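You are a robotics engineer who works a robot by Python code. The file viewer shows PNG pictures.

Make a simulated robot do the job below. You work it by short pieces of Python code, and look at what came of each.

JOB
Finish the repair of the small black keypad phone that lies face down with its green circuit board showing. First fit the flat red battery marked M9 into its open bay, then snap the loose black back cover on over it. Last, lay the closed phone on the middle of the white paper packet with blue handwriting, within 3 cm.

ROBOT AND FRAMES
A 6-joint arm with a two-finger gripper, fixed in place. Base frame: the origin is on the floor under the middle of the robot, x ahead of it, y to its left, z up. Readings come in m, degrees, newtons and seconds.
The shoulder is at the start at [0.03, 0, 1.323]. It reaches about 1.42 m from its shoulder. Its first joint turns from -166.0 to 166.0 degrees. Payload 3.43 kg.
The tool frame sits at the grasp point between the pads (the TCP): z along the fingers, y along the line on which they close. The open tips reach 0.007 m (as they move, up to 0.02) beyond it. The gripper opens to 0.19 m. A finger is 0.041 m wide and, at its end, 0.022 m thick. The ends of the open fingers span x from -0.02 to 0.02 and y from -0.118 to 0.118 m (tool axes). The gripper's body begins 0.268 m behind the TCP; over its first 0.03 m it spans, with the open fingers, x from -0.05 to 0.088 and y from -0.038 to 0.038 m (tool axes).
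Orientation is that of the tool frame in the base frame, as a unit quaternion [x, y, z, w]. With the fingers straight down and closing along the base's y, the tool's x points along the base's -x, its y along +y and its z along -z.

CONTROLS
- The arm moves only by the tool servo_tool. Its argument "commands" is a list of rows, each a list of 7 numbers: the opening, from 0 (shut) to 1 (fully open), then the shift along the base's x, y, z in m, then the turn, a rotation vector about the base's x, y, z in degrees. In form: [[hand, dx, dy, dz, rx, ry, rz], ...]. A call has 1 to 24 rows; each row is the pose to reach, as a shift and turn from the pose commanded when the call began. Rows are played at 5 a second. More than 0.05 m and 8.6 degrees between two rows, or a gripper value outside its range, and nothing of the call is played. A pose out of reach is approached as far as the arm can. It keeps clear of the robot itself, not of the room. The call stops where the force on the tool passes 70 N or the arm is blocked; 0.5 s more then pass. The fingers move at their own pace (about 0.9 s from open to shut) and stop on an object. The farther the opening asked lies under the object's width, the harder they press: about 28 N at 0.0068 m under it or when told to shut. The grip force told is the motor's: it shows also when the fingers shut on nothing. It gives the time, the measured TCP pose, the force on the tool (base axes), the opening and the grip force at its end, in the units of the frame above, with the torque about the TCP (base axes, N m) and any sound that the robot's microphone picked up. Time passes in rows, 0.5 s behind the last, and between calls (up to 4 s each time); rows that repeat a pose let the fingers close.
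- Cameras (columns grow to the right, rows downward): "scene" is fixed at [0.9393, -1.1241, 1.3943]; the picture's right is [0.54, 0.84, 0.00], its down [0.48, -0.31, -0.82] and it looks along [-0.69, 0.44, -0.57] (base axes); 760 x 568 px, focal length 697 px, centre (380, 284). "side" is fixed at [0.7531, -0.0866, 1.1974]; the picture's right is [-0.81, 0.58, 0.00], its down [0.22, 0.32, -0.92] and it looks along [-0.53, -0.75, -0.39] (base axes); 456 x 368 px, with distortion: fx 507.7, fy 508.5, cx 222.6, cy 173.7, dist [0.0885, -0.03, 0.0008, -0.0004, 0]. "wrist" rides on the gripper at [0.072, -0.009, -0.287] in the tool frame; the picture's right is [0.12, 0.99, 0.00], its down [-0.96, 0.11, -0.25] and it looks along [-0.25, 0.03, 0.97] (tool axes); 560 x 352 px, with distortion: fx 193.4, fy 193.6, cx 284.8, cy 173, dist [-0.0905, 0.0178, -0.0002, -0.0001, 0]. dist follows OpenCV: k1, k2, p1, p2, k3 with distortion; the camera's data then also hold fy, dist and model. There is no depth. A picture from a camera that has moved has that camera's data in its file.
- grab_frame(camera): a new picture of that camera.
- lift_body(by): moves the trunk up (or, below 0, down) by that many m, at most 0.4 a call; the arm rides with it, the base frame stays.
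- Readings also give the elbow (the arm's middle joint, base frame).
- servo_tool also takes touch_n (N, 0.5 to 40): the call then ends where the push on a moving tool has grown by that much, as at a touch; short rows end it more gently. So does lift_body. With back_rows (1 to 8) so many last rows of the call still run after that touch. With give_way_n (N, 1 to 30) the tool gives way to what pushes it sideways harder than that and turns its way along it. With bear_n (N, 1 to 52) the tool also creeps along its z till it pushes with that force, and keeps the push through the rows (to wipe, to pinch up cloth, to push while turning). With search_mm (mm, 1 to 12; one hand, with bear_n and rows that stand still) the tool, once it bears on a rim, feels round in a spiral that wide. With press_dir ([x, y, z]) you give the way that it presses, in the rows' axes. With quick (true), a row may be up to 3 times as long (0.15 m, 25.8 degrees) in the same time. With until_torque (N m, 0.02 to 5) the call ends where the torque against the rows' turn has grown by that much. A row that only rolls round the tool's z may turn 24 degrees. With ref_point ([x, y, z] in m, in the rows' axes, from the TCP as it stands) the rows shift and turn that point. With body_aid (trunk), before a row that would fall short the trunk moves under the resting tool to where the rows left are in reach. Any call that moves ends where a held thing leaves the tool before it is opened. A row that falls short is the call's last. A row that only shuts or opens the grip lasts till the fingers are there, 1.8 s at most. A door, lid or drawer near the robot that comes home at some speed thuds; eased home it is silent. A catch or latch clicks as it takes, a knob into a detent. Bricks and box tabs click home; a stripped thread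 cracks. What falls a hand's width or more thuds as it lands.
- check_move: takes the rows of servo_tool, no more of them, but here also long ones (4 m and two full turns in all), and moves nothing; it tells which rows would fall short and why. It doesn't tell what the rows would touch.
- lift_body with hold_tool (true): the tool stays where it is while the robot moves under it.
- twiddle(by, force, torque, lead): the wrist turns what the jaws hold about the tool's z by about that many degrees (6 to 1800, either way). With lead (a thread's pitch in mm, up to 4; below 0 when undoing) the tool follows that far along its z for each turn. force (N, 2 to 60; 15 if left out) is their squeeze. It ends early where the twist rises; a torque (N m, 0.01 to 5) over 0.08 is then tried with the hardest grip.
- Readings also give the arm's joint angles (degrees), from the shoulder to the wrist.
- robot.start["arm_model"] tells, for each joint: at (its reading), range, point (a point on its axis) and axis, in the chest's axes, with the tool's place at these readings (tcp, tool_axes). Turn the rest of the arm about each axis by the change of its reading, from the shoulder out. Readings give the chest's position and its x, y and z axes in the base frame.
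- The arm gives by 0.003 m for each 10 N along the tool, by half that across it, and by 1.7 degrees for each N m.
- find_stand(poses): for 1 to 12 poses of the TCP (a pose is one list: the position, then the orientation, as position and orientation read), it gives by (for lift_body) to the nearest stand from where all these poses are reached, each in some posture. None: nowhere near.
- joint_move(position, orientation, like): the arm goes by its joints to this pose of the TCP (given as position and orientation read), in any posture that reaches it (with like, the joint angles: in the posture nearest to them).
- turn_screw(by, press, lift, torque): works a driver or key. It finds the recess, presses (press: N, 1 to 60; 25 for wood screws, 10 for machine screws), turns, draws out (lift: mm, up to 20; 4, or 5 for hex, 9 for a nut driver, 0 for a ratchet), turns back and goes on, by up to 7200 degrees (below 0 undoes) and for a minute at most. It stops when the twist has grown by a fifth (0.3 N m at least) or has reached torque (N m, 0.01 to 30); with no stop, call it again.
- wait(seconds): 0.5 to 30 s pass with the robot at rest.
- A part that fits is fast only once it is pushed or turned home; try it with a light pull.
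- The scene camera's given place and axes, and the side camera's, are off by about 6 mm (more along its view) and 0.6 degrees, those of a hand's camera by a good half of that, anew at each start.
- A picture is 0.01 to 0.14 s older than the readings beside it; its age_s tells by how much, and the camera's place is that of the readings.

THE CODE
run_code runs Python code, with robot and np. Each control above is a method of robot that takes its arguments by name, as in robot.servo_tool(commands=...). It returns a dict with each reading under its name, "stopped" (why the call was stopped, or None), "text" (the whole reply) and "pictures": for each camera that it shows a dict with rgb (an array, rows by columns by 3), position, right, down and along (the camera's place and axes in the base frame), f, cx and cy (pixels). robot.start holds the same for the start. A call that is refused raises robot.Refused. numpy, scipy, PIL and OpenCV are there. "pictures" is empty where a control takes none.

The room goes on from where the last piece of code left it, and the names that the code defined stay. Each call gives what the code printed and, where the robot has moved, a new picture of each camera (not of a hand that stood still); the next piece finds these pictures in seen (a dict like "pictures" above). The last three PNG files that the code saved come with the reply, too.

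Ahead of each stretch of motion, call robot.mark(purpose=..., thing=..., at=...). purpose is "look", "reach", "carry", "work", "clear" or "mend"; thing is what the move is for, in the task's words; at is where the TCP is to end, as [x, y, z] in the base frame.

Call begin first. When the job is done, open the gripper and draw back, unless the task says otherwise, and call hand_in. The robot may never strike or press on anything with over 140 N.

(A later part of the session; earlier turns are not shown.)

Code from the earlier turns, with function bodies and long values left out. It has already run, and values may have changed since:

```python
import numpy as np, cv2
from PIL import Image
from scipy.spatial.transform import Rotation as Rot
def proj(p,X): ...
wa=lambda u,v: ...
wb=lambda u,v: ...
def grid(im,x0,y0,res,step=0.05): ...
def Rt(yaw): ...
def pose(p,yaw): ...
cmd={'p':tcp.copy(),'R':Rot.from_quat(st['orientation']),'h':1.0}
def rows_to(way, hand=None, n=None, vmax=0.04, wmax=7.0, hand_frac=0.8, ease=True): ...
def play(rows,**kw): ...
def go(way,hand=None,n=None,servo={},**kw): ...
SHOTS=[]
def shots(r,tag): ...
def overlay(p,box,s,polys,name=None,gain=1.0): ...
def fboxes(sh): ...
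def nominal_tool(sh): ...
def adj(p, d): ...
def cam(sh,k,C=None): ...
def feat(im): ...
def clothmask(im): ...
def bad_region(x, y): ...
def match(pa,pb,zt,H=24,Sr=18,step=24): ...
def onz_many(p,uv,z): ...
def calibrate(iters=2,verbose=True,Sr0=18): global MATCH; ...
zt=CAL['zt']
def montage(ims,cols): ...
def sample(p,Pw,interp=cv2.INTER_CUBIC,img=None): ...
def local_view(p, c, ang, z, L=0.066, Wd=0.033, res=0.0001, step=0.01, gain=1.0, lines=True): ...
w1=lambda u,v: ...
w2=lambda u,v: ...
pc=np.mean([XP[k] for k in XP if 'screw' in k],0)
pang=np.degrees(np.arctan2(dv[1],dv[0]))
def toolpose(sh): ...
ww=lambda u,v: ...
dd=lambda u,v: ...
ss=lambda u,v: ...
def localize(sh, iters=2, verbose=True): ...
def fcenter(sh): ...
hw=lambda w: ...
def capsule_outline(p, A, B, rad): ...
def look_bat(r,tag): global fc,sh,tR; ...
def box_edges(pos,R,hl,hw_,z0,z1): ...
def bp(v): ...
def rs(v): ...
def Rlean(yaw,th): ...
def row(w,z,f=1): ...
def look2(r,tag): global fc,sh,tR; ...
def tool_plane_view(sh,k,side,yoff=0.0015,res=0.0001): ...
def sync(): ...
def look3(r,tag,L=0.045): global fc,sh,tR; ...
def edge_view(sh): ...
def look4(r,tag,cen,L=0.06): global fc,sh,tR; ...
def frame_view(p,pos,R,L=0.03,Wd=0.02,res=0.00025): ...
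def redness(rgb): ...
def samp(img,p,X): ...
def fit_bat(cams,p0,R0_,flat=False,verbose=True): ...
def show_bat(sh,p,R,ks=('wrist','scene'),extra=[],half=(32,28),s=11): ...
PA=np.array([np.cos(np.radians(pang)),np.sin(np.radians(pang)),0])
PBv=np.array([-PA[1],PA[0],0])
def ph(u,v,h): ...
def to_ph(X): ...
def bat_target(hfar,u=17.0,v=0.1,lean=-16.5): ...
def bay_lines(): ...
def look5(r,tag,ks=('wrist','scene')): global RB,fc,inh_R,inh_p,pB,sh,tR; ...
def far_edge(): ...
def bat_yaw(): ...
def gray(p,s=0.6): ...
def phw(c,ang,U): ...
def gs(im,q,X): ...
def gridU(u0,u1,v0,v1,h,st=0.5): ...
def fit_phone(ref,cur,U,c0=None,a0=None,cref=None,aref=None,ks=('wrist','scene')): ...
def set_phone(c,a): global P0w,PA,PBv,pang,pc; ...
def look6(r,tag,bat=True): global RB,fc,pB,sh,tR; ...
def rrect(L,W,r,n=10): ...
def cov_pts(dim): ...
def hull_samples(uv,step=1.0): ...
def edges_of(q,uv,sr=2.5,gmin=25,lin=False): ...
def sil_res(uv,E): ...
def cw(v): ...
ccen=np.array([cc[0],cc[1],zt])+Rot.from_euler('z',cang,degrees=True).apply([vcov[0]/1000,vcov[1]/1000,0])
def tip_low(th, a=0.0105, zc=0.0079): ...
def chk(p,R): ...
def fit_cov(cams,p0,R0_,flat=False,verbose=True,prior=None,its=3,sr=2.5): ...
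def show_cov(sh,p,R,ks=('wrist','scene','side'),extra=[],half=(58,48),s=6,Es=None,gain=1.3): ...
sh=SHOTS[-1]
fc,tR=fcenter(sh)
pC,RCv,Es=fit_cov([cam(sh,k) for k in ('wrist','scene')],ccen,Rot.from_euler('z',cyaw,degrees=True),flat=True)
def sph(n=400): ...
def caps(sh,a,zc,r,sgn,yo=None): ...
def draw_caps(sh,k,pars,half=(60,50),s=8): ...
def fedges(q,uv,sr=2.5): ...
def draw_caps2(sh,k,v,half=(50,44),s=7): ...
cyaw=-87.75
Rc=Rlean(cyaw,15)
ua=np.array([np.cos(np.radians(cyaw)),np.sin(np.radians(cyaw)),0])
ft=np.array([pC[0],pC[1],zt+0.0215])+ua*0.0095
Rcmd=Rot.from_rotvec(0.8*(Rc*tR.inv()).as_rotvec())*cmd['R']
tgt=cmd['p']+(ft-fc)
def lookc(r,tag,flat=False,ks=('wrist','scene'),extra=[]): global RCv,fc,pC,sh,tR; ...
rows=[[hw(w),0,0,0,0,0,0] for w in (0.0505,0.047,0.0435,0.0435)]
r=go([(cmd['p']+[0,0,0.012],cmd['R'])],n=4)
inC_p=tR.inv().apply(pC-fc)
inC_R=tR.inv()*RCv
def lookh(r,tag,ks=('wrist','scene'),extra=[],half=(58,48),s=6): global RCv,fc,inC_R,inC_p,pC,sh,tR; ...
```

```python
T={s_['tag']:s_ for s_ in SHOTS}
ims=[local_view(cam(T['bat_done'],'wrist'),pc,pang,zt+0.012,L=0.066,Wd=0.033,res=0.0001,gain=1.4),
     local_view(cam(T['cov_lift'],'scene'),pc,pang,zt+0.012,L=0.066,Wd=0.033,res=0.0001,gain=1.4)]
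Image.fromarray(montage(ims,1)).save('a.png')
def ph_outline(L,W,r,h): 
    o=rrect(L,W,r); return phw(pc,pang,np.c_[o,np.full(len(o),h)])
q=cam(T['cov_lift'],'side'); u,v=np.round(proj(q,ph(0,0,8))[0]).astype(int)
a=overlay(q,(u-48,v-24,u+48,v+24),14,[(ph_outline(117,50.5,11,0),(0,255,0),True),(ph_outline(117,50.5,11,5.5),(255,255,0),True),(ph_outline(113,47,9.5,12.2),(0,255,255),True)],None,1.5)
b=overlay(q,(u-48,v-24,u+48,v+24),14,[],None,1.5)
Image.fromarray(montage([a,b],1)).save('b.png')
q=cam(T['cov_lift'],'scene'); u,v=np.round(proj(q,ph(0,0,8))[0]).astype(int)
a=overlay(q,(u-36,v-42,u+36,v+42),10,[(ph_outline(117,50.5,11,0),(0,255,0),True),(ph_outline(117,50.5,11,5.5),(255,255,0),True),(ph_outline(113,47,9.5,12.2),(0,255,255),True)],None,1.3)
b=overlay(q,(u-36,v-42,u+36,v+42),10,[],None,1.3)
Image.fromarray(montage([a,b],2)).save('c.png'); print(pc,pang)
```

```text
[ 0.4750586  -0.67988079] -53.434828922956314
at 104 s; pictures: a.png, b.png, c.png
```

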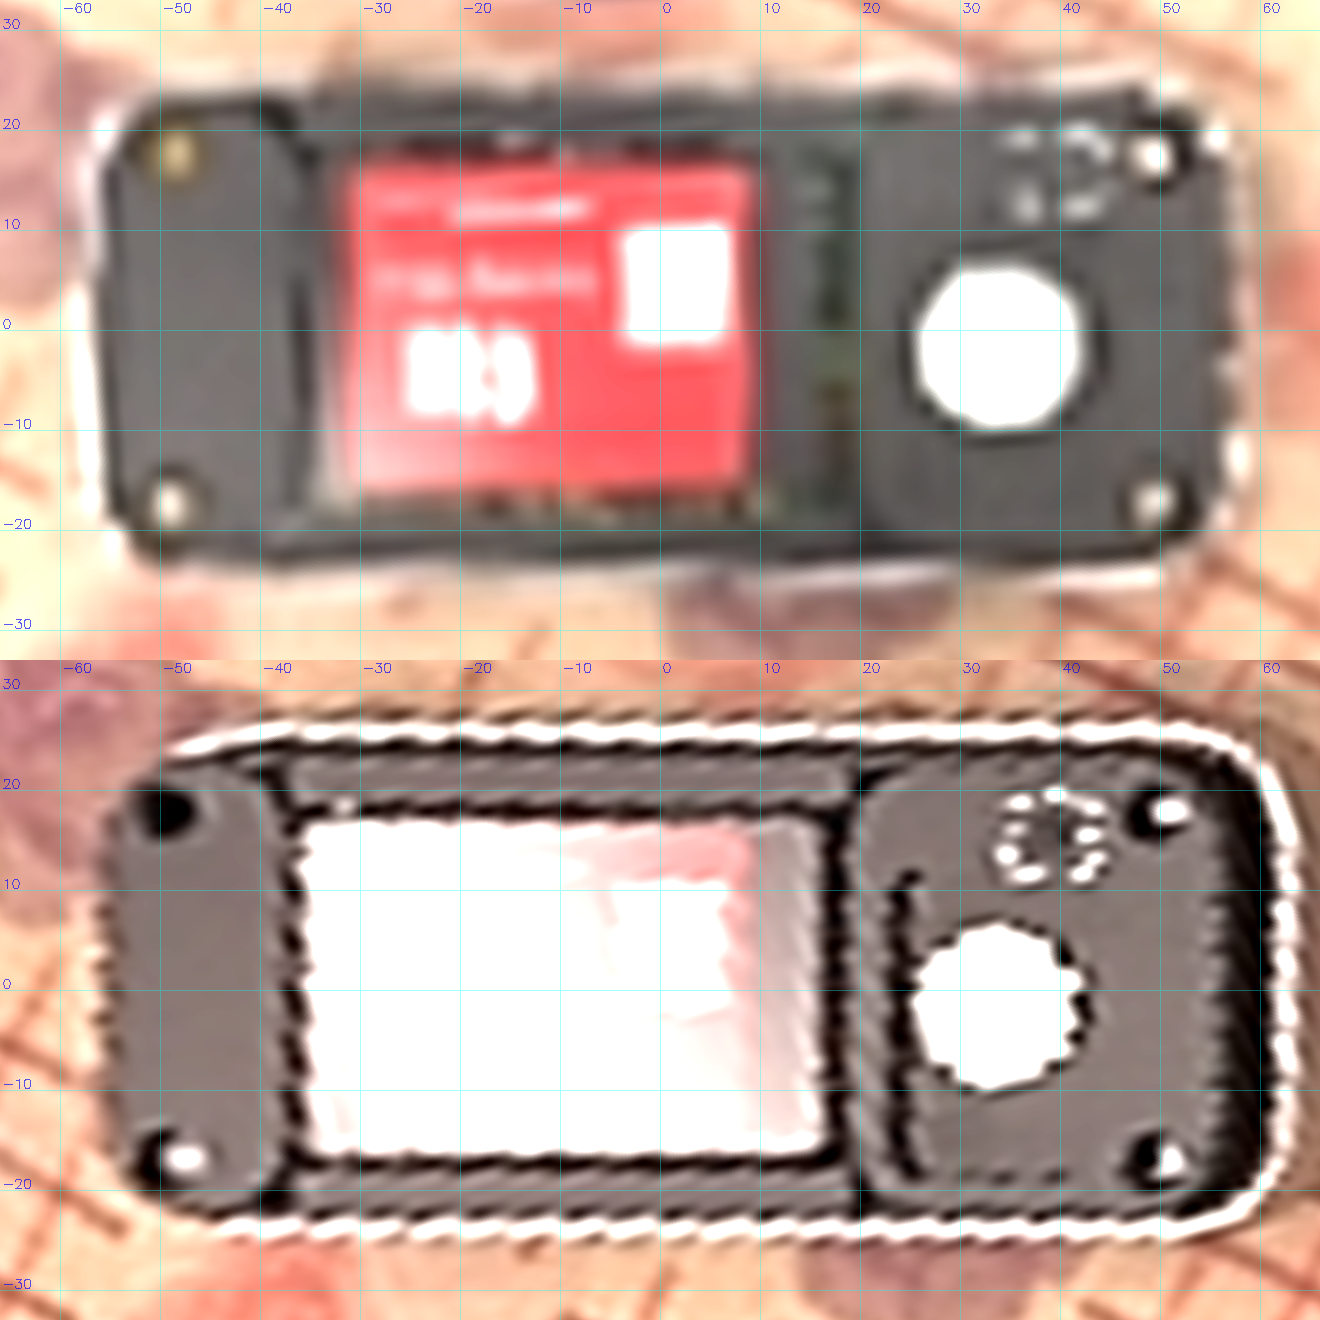

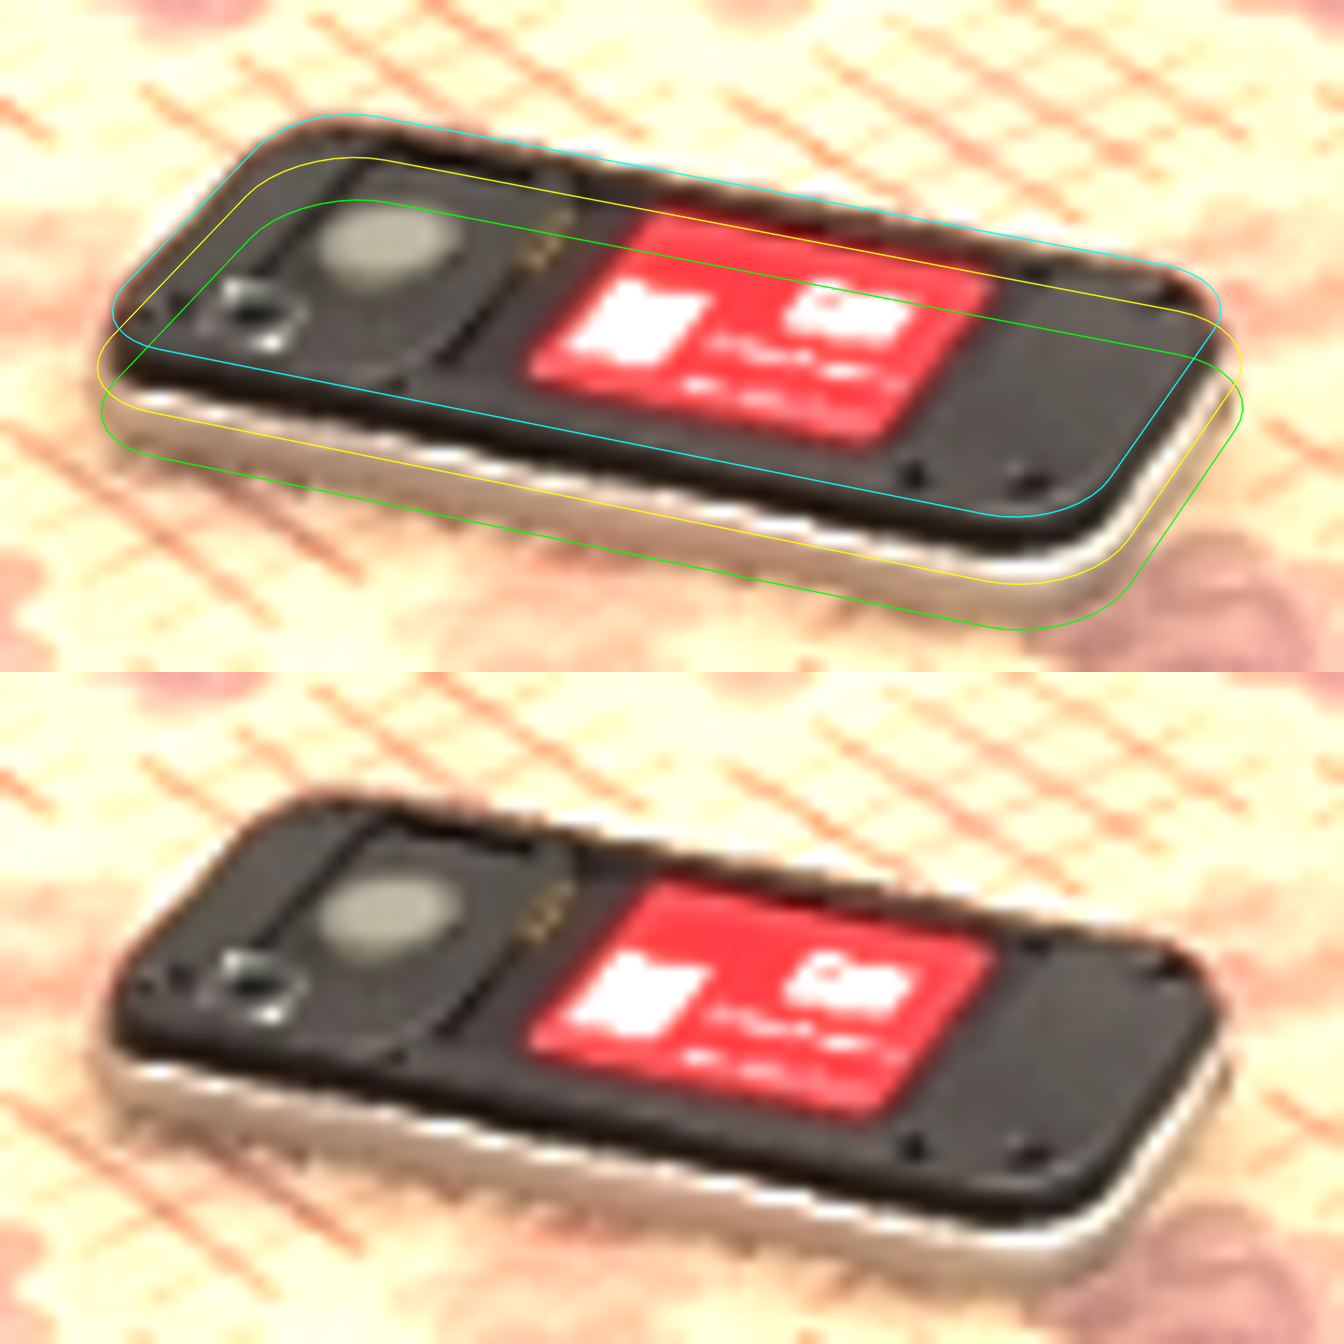

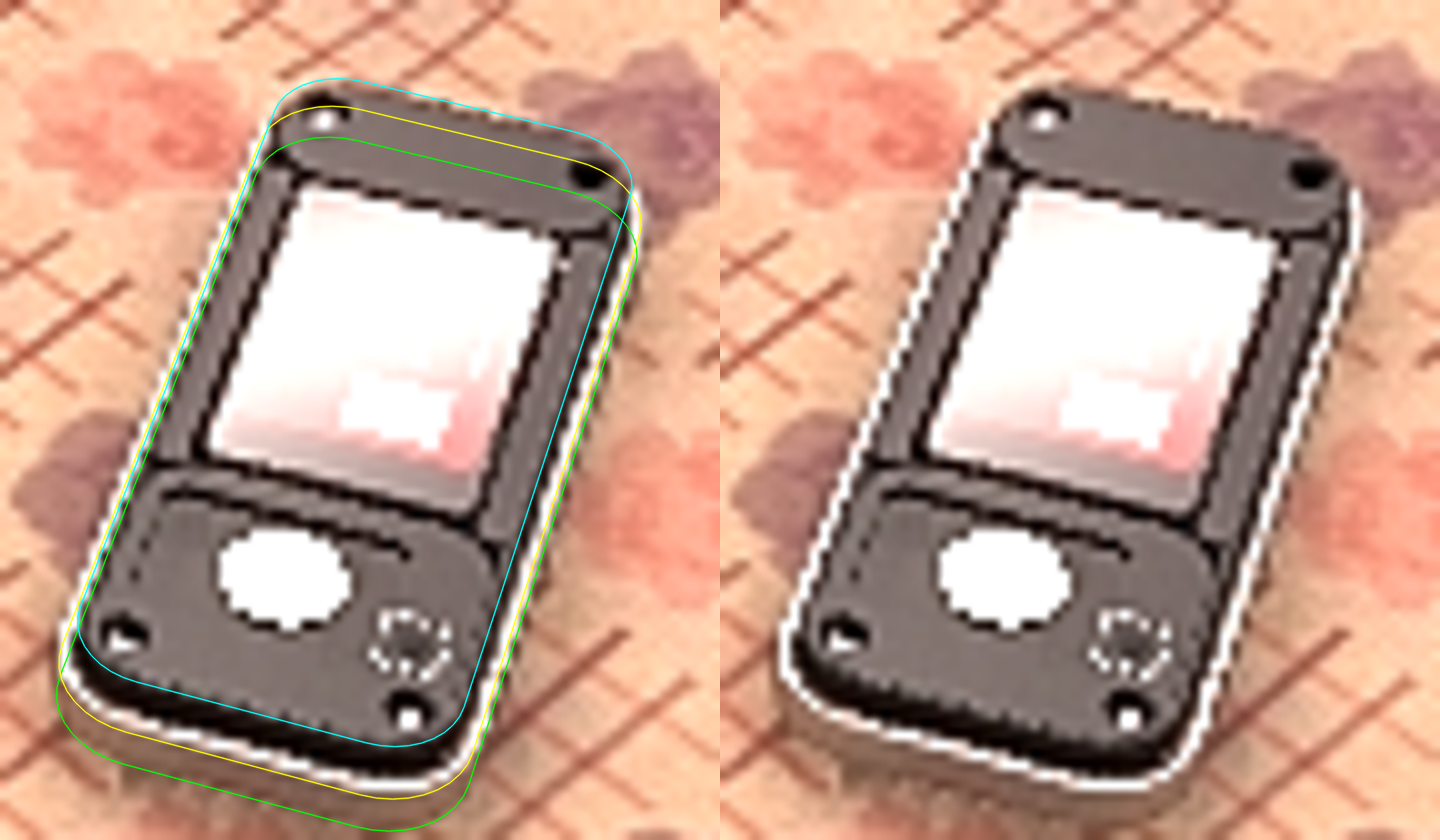

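```python
set_phone(ph(0.2,0.25,0)[:2],pang)
sg=T['cov_grip']; fg,Rg=fcenter(sg)
p_,R_,_=fit_cov([cam(sg,k) for k in ('wrist','scene')],ccen,Rot.from_euler('z',-88.1,degrees=True),flat=True)
inC_p=Rg.inv().apply(p_-fg); inC_R=Rg.inv()*R_; inC_p0=inC_p.copy(); inC_R0=inC_R
print(np.round(R_.inv().apply(fg-p_)*1000,1))
Rph=Rot.from_euler('z',pang,degrees=True)
def tool_for(pcov,Rcov): 
    R=Rcov*inC_R.inv(); return pcov-R.apply(inC_p),R
pt,Rt_=tool_for(ph(0,0,18),Rph); print(pt,Rt_.as_euler('xyz',degrees=True))
sync()
from scipy.spatial.transform import Slerp
sl=Slerp([0,1],Rot.concatenate([cmd['R'],Rt_]))
way=[(cmd['p']+[0.002,0.008,0.03],sl(0.03)),(np.array([0.365,-0.93,0.85]),sl(0.25)),(np.array([0.455,-0.745,0.845]),sl(0.85)),(pt+[-0.001,-0.003,0.018],Rt_),(pt,Rt_)]
rows=rows_to(way,vmax=0.032)
print(robot.check_move(commands=rows)['text'],len(rows))
r=play(rows)
def phone_lines(): return [(ph_outline(117,50.5,11,6.5),(0,255,255),True)]
lookh(r,'cov_over',extra=phone_lines(),half=(50,48),s=7)
print('cover in phone',to_ph(pC),(Rph.inv()*RCv).as_euler('xyz',degrees=True))
print('by hand',to_ph(fc+tR.apply(inC_p0)),(Rph.inv()*tR*inC_R0).as_euler('xyz',degrees=True))
```

```text
cover [ 0.3428 -1.011   0.7614] h -0.0 euler [ -0.    0.  -88.2] rms 0.355 [121, 143]
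[ 9.3 -0.5 22. ]
[ 0.48056084 -0.68766095  0.80140245] [179.63210664  14.80373258 126.72179374]
every row is in reach 20
time: 108.2
position: [0.4833, -0.6885, 0.8015]
orientation: [0.441, 0.888, -0.056, 0.12]
force: [0.1, -0.2, -0.1]
ft_torque: [-0.08, -0.03, -0.01]
grip_width: 0.0496
grip_force: 16.8
joint angles: [57.4, 58.3, 0.0, 99.0, 11.3, 7.7, -15.5]
elbow: [0.3012, -0.4319, 1.5857]
joints allow a turn about the tool's z of: [190.0, -160.0]
trunk travel left (down, up): [-0.3, 0.14]
chest position: [0.0009, -0.0001, 1.3224]
chest axes: [[1.0, 0.0, -0.0005], [0.0, 1.0, 0.0001], [0.0005, -0.0001, 1.0]]
cmd [ 0.4806 -0.6877  0.8014] n rows 20
cov_over 324 rms 0.142 [ 0.2  1.5  1.   1.3  1.2 -0.2]
fc [ 0.4818 -0.6891  0.8022] h 40.9 [179.7  15.1 127.1]
cover [ 0.4751 -0.6801  0.78  ] h 18.6 euler [ -1.7  -3.1 -52.4] rms 0.578 [130, 89]
fc in cover frame [12.5 -0.8 21.6]
cover in phone [[-0.1 -0.4 18.6]] [-1.71169705 -3.14741258  1.02400853]
by hand [[ 2.   0.1 18.8]] [-0.01888973 -0.2537246   0.34819341]
at 108 s; pictures: scene, wrist, side, a.png
```

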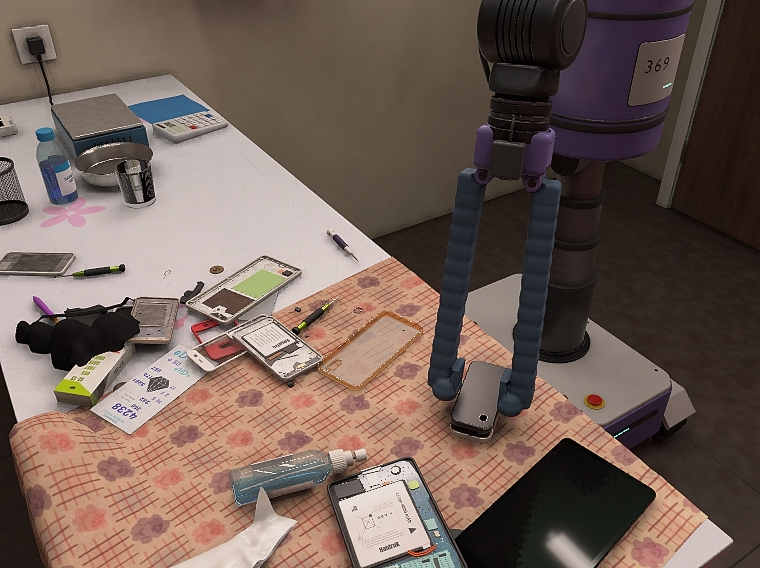

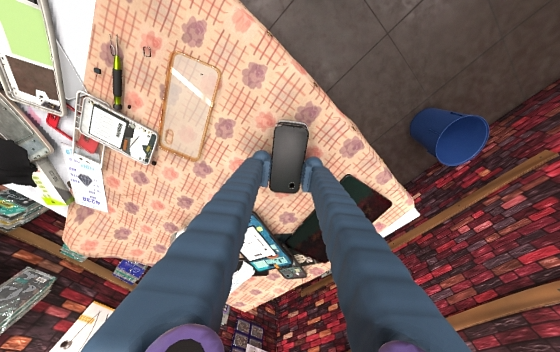

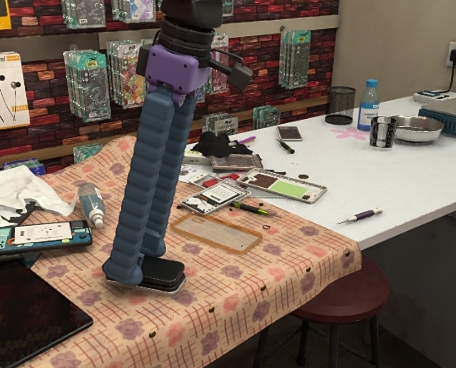

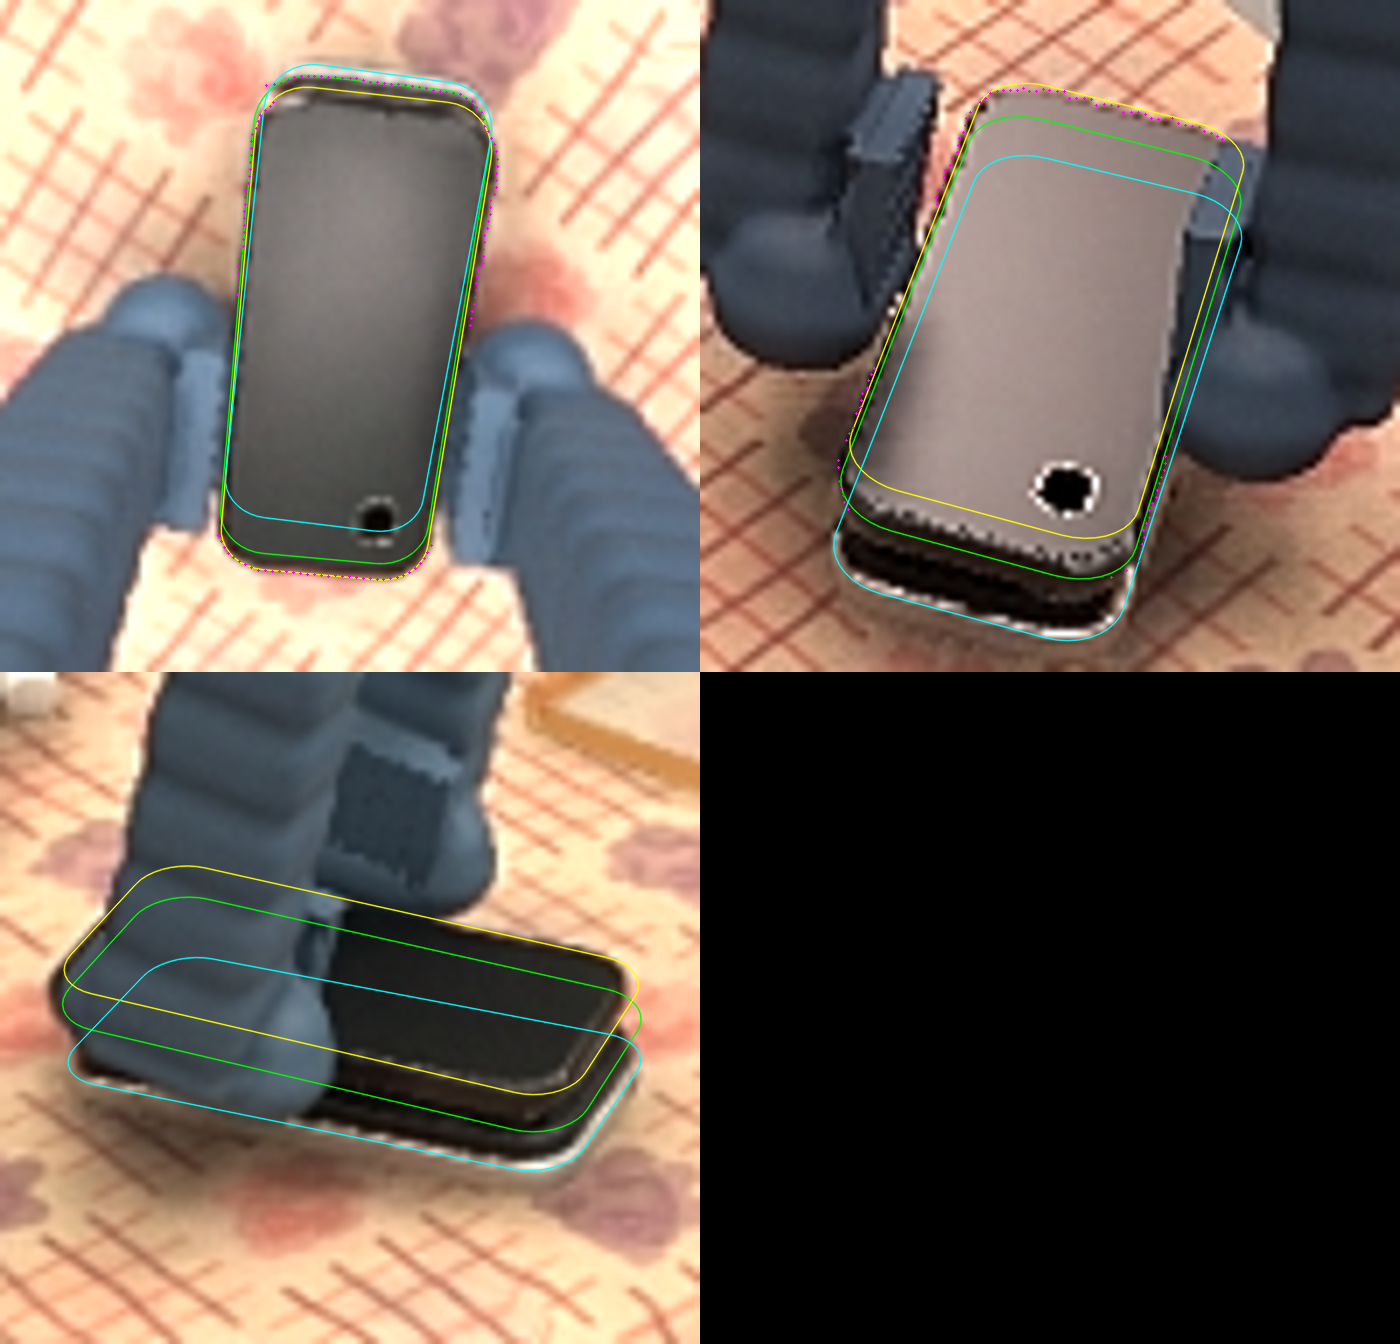

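```python
inC_p=inC_p0.copy(); inC_R=inC_R0
def byhand(show=True,name='a.png'):
    global pC,RCv
    pC=fc+tR.apply(inC_p0); RCv=tR*inC_R0
    print('cover in phone (by hand)',to_ph(pC),np.round((Rph.inv()*RCv).as_euler('xyz',degrees=True),2))
    hole=pC+RCv.apply(np.c_[40.6+6*np.cos(np.linspace(0,6.28,20)),12.7+5.5*np.sin(np.linspace(0,6.28,20)),np.full(20,8.8)]/1000)
    if show: Image.fromarray(montage(show_cov(sh,pC,RCv,extra=phone_lines()+[(hole,(255,0,255),True)],half=(50,48),s=7,gain=1.6),2)).save(name)
byhand()
ims=[]
for s_ in (T['cov_grip'],T['cov_lift'],SHOTS[-1]):
    a=np.clip(np.asarray(s_['pics']['wrist']['rgb'])[112:202,258:318].astype(float)*1.5,0,255).astype(np.uint8)
    a=np.array(Image.fromarray(a).resize((480,720),Image.BICUBIC))
    for y in range(0,720,80): a[y,::4]=(0,255,255)
    for x in range(0,480,80): a[::4,x]=(0,255,255)
    ims.append(a)
Image.fromarray(montage(ims,3)).save('b.png')
```

```text
cover in phone (by hand) [[ 2.   0.1 18.8]] [-0.02 -0.25  0.35]
at 108 s; pictures: a.png, b.png
```

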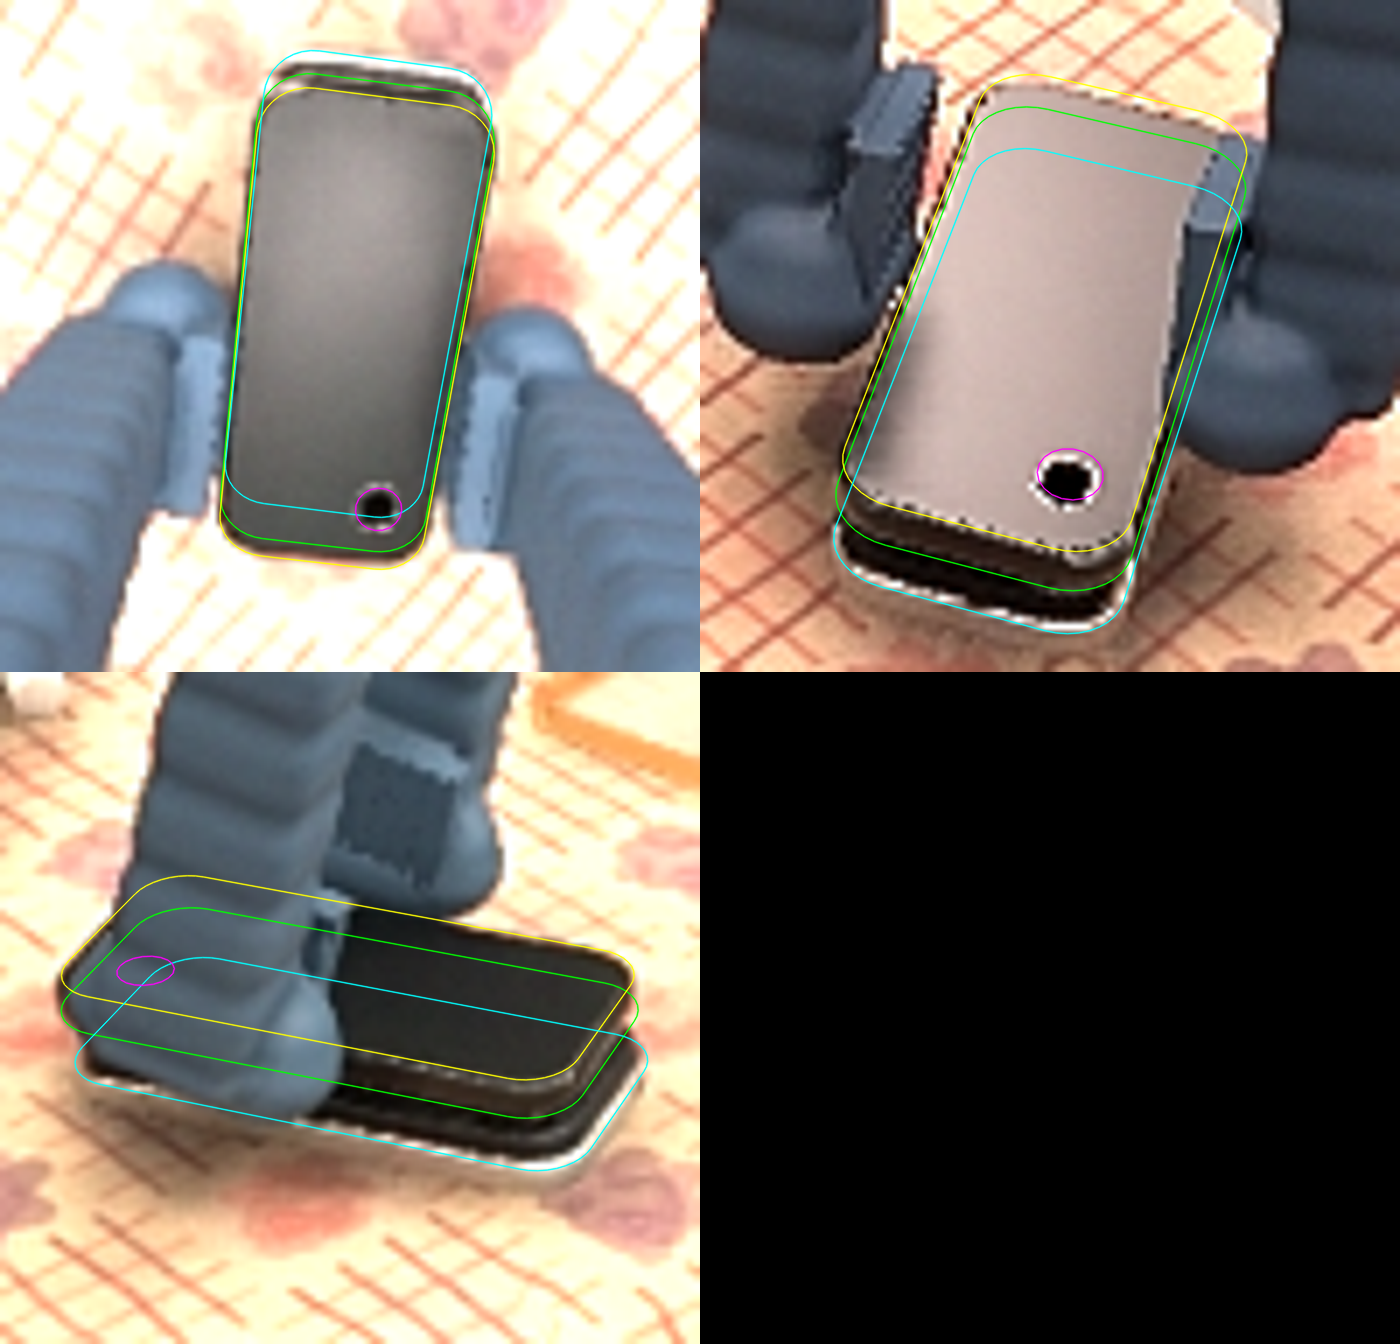

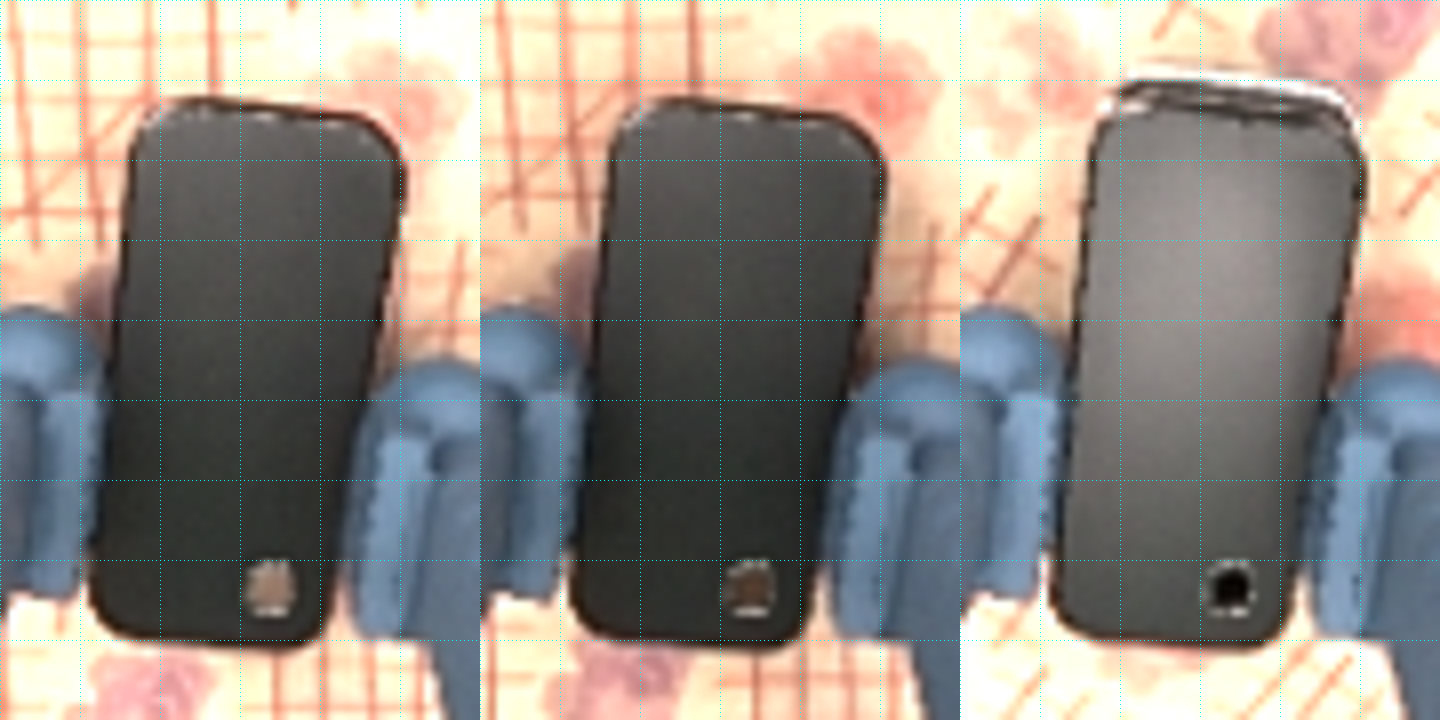

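```python
def cov_move(u,v,h,gainR=0.8,n=3,servo={}):
    pt,Rt_=tool_for(ph(u,v,h),Rph)
    dR=Rot.from_rotvec(gainR*(Rt_*tR.inv()).as_rotvec())
    d=(ph(u,v,h)-(dR*tR).apply(inC_p0))-fc
    print('move',np.round(d*1000,1),np.round(dR.as_rotvec(degrees=True),2))
    return go([(cmd['p']+d,dR*cmd['R'])],n=n,servo=servo)
def look7(r,tag):
    global sh,fc,tR
    shots(r,tag); sh=SHOTS[-1]; localize(sh); fc,tR=fcenter(sh); print('fc',to_ph(fc)); byhand()
r=cov_move(-0.1,0.1,14.3)
look7(r,'cov_near')
```

```text
move [-1.2  1.6 -4.5] [ 0.17  0.11 -0.28]
time: 109.1
position: [0.4817, -0.6866, 0.7983]
orientation: [0.445, 0.887, -0.057, 0.113]
force: [-0.3, 0.0, 0.2]
ft_torque: [-0.01, -0.01, 0.01]
grip_width: 0.0496
grip_force: 17.1
joint angles: [57.1, 58.7, 0.0, 98.8, 7.1, 8.0, -10.8]
elbow: [0.3065, -0.4287, 1.5795]
joints allow a turn about the tool's z of: [190.0, -160.0]
trunk travel left (down, up): [-0.3, 0.14]
chest position: [0.0011, -0.0001, 1.3224]
chest axes: [[1.0, 0.0, -0.0007], [0.0, 1.0, 0.0002], [0.0007, -0.0002, 1.0]]
cmd [ 0.4794 -0.6861  0.7969] n rows 3
cov_near 316 rms 0.138 [ 0.6  1.4 -0.6  0.3 -2.6 -0.7]
fc [[ 8.8  0.1 36. ]]
cover in phone (by hand) [[-0.6  0.5 13.9]] [-0.41  0.15 -0.19]
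at 109 s; pictures: scene, wrist, side, a.png
```

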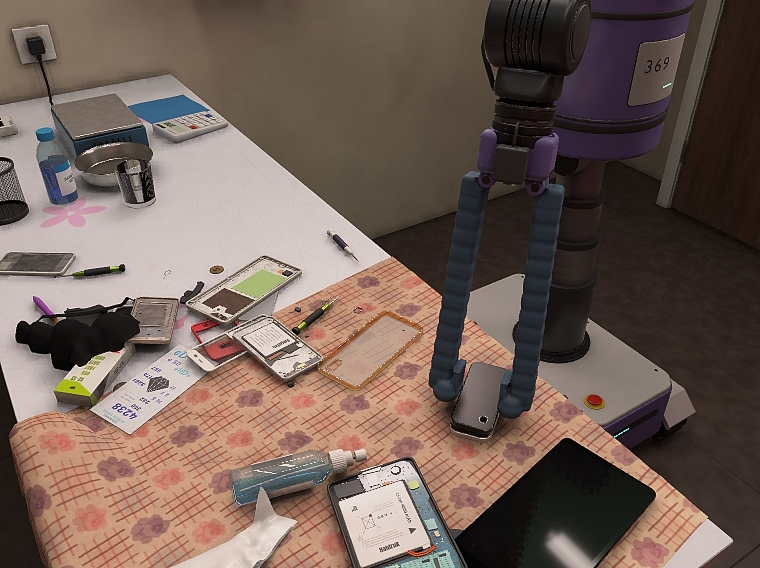

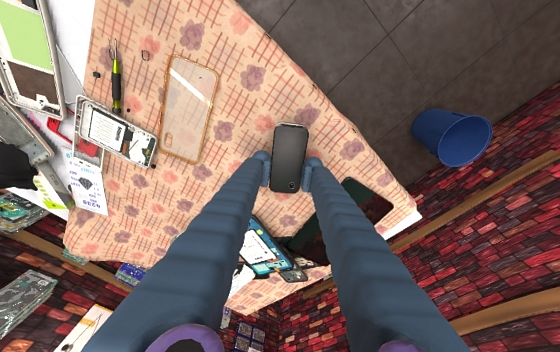

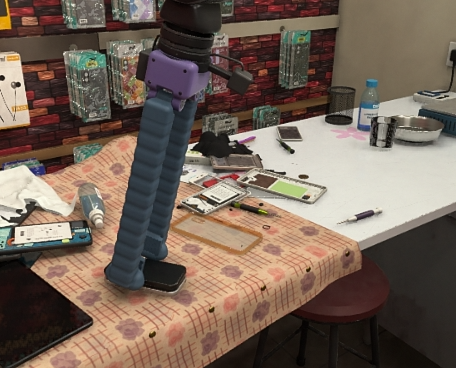

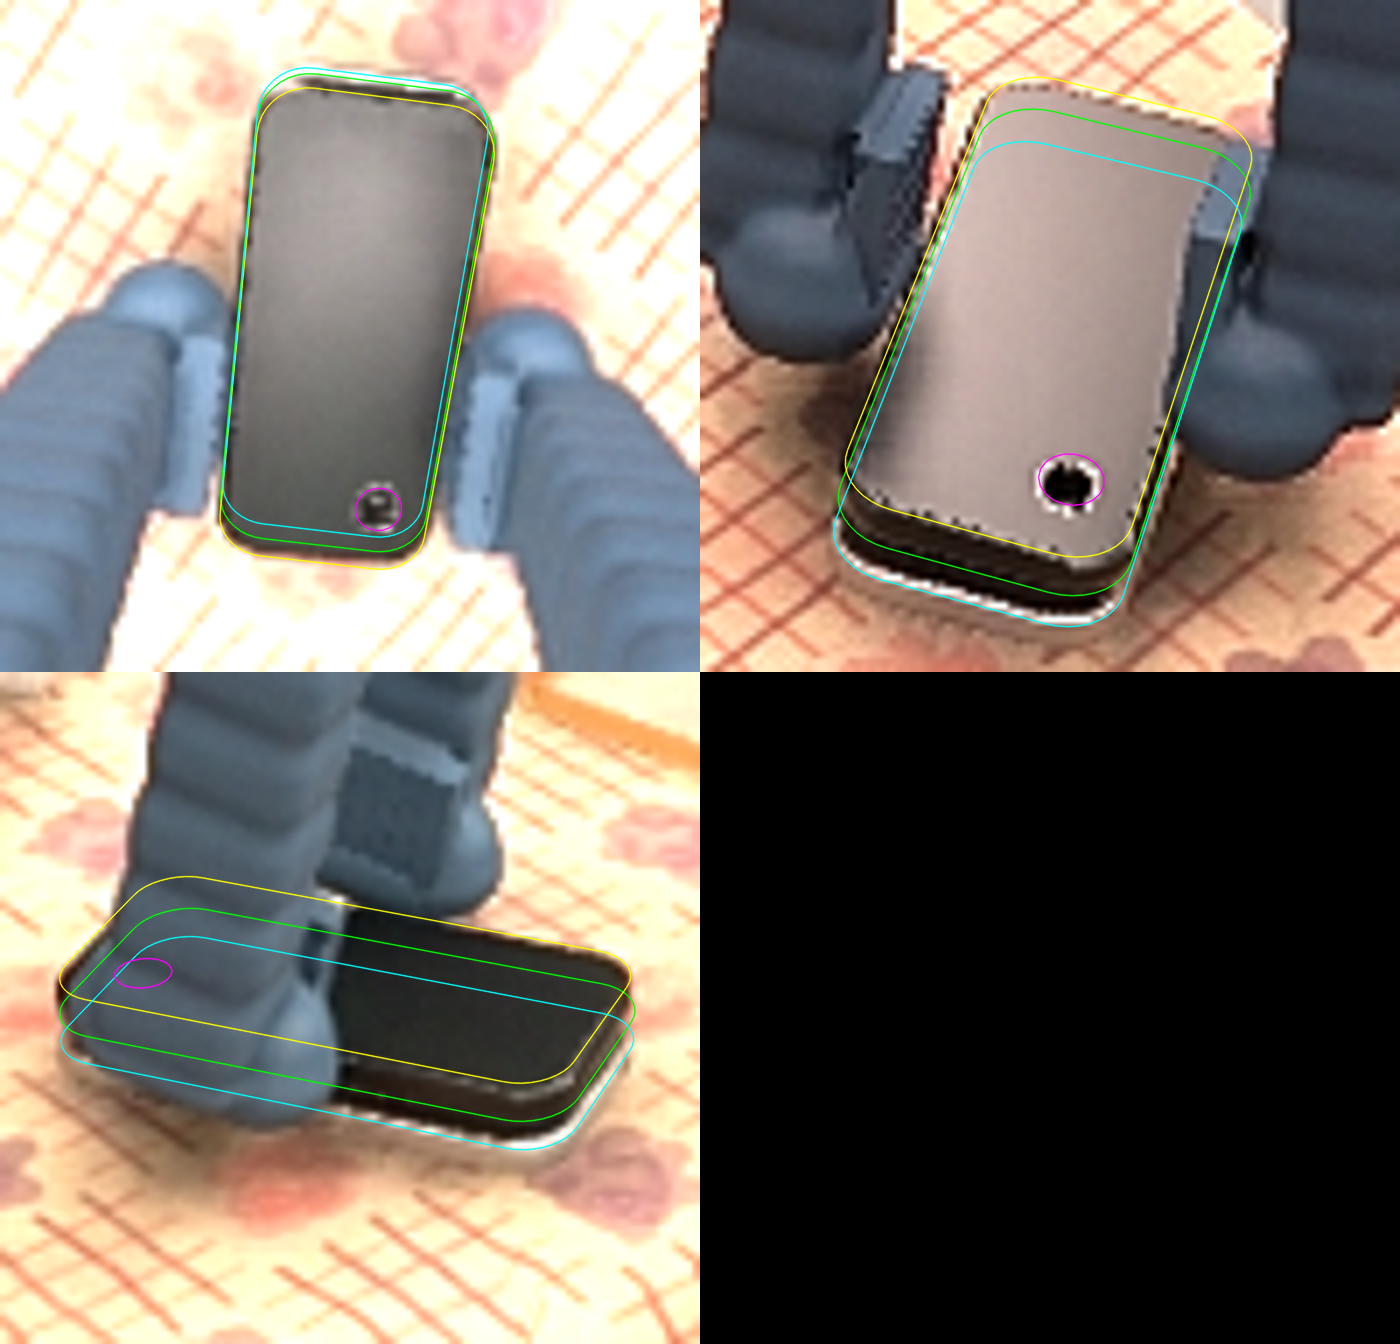

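```python
d=(0.35*PA-0.25*PBv+np.array([0,0,-9.5]))/1000
r=go([(cmd['p']+d,cmd['R'])],n=8,ease=False,servo=dict(touch_n=4))
look7(r,'cov_down')
```

```text
time: 111.2
position: [0.4835, -0.6874, 0.794]
orientation: [0.446, 0.886, -0.053, 0.115]
force: [-1.0, -0.4, 6.4]
ft_torque: [0.14, -0.09, 0.06]
grip_width: 0.0459
grip_force: 11.6
joint angles: [57.4, 59.2, 0.0, 98.2, 10.1, 8.2, -13.8]
elbow: [0.3085, -0.4337, 1.5749]
joints allow a turn about the tool's z of: [190.0, -160.0]
trunk travel left (down, up): [-0.3, 0.14]
chest position: [-0.0002, 0.0007, 1.321]
chest axes: [[1.0, 0.0, -0.0002], [0.0, 1.0, 0.0], [0.0002, 0.0, 1.0]]
stopped in row 8: the force on the tool changed by as much as was asked; the commanded pose now lies on the row's line, as far along as the tool got
cmd [ 0.4835 -0.6874  0.794 ] n rows 8
cov_down 315 rms 0.138 [ 1.8  1.5 -0.1 -1.3 -1.3  0.5]
fc [[10.4 -0.6 31.6]]
cover in phone (by hand) [[ 1.  -0.1  9.6]] [ 0.02  0.23 -0.25]
at 111 s; pictures: scene, wrist, side, a.png
```

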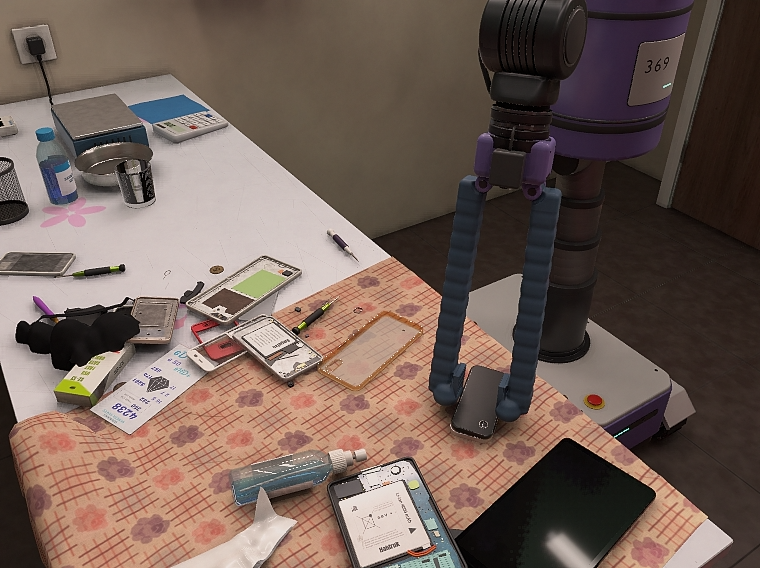

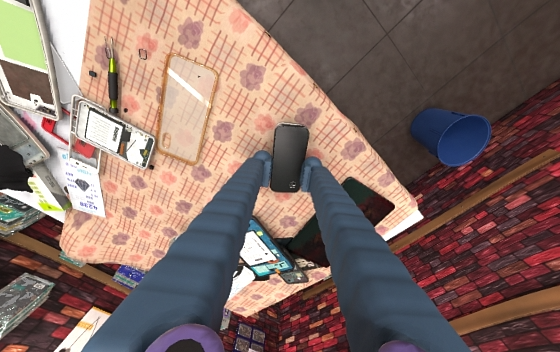

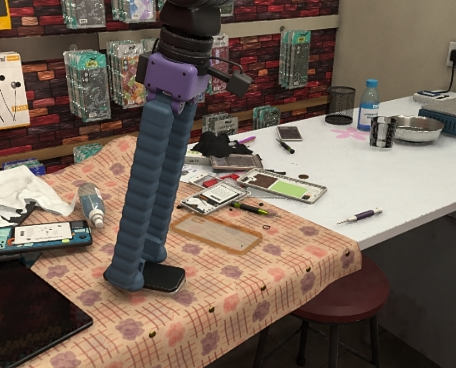

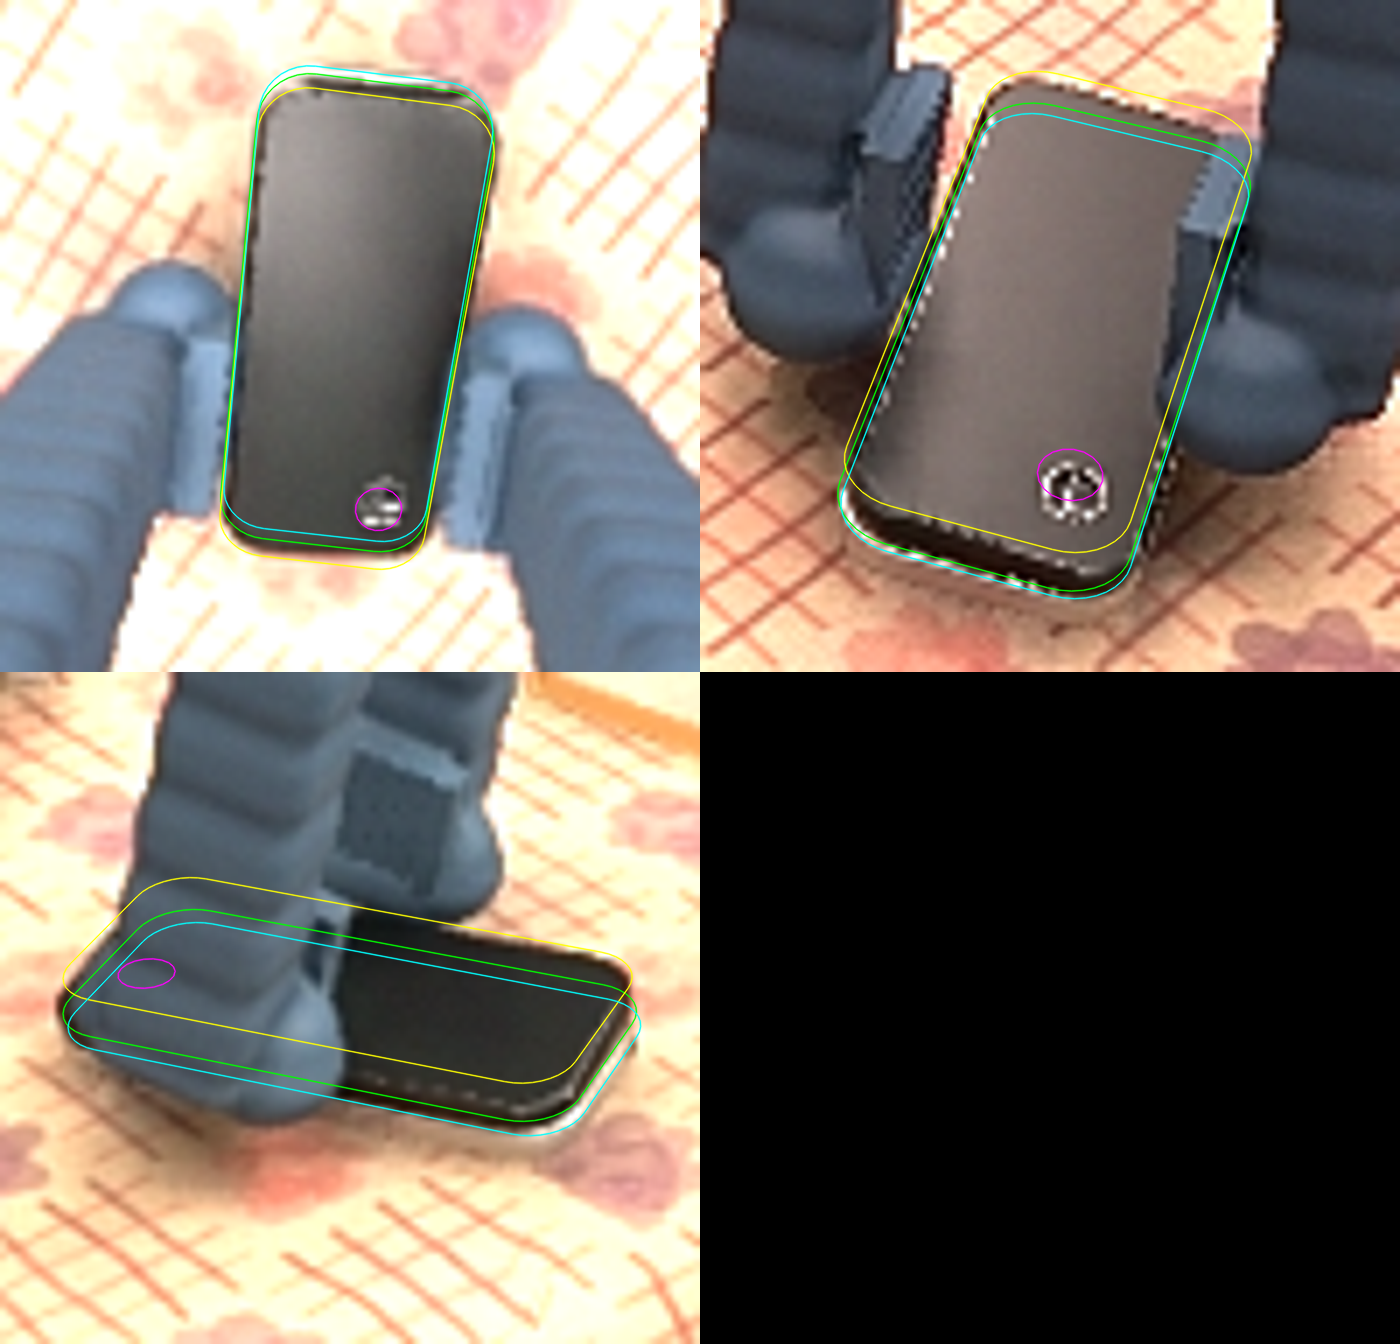

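```python
def raw(sh,k,P,half,s,gain=1.6,gam=1.0):
    q=cam(sh,k); u,v=np.round(proj(q,P)[0]).astype(int); box=(u-half[0],v-half[1],u+half[0],v+half[1])
    a=np.asarray(q['rgb']).astype(float)/255; a=np.clip((a*gain)**gam*255,0,255).astype(np.uint8)
    im=Image.fromarray(a).crop(box); return np.array(im.resize((im.width*s,im.height*s),Image.BICUBIC)),box
ims=[raw(s_,'scene',ph(0,0,12),(36,44),10,1.3,0.7)[0] for s_ in SHOTS[-2:]]
Image.fromarray(montage(ims,2)).save('a.png')
ims=[raw(s_,'side',ph(0,0,12),(48,24),14,1.5,0.6)[0] for s_ in SHOTS[-2:]]
Image.fromarray(montage(ims,1)).save('b.png')
ims=[raw(s_,'wrist',ph(0,0,12),(36,44),10,1.2,0.7)[0] for s_ in SHOTS[-2:]]
Image.fromarray(montage(ims,2)).save('c.png')
print([raw(sh,k,ph(0,0,12),h,1)[1] for k,h in (('scene',(36,44)),('side',(48,24)),('wrist',(36,44)))])
```

```text
[(np.int64(445), np.int64(356), np.int64(517), np.int64(444)), (np.int64(98), np.int64(250), np.int64(194), np.int64(298)), (np.int64(252), np.int64(117), np.int64(324), np.int64(205))]
at 111 s; pictures: a.png, b.png, c.png
```

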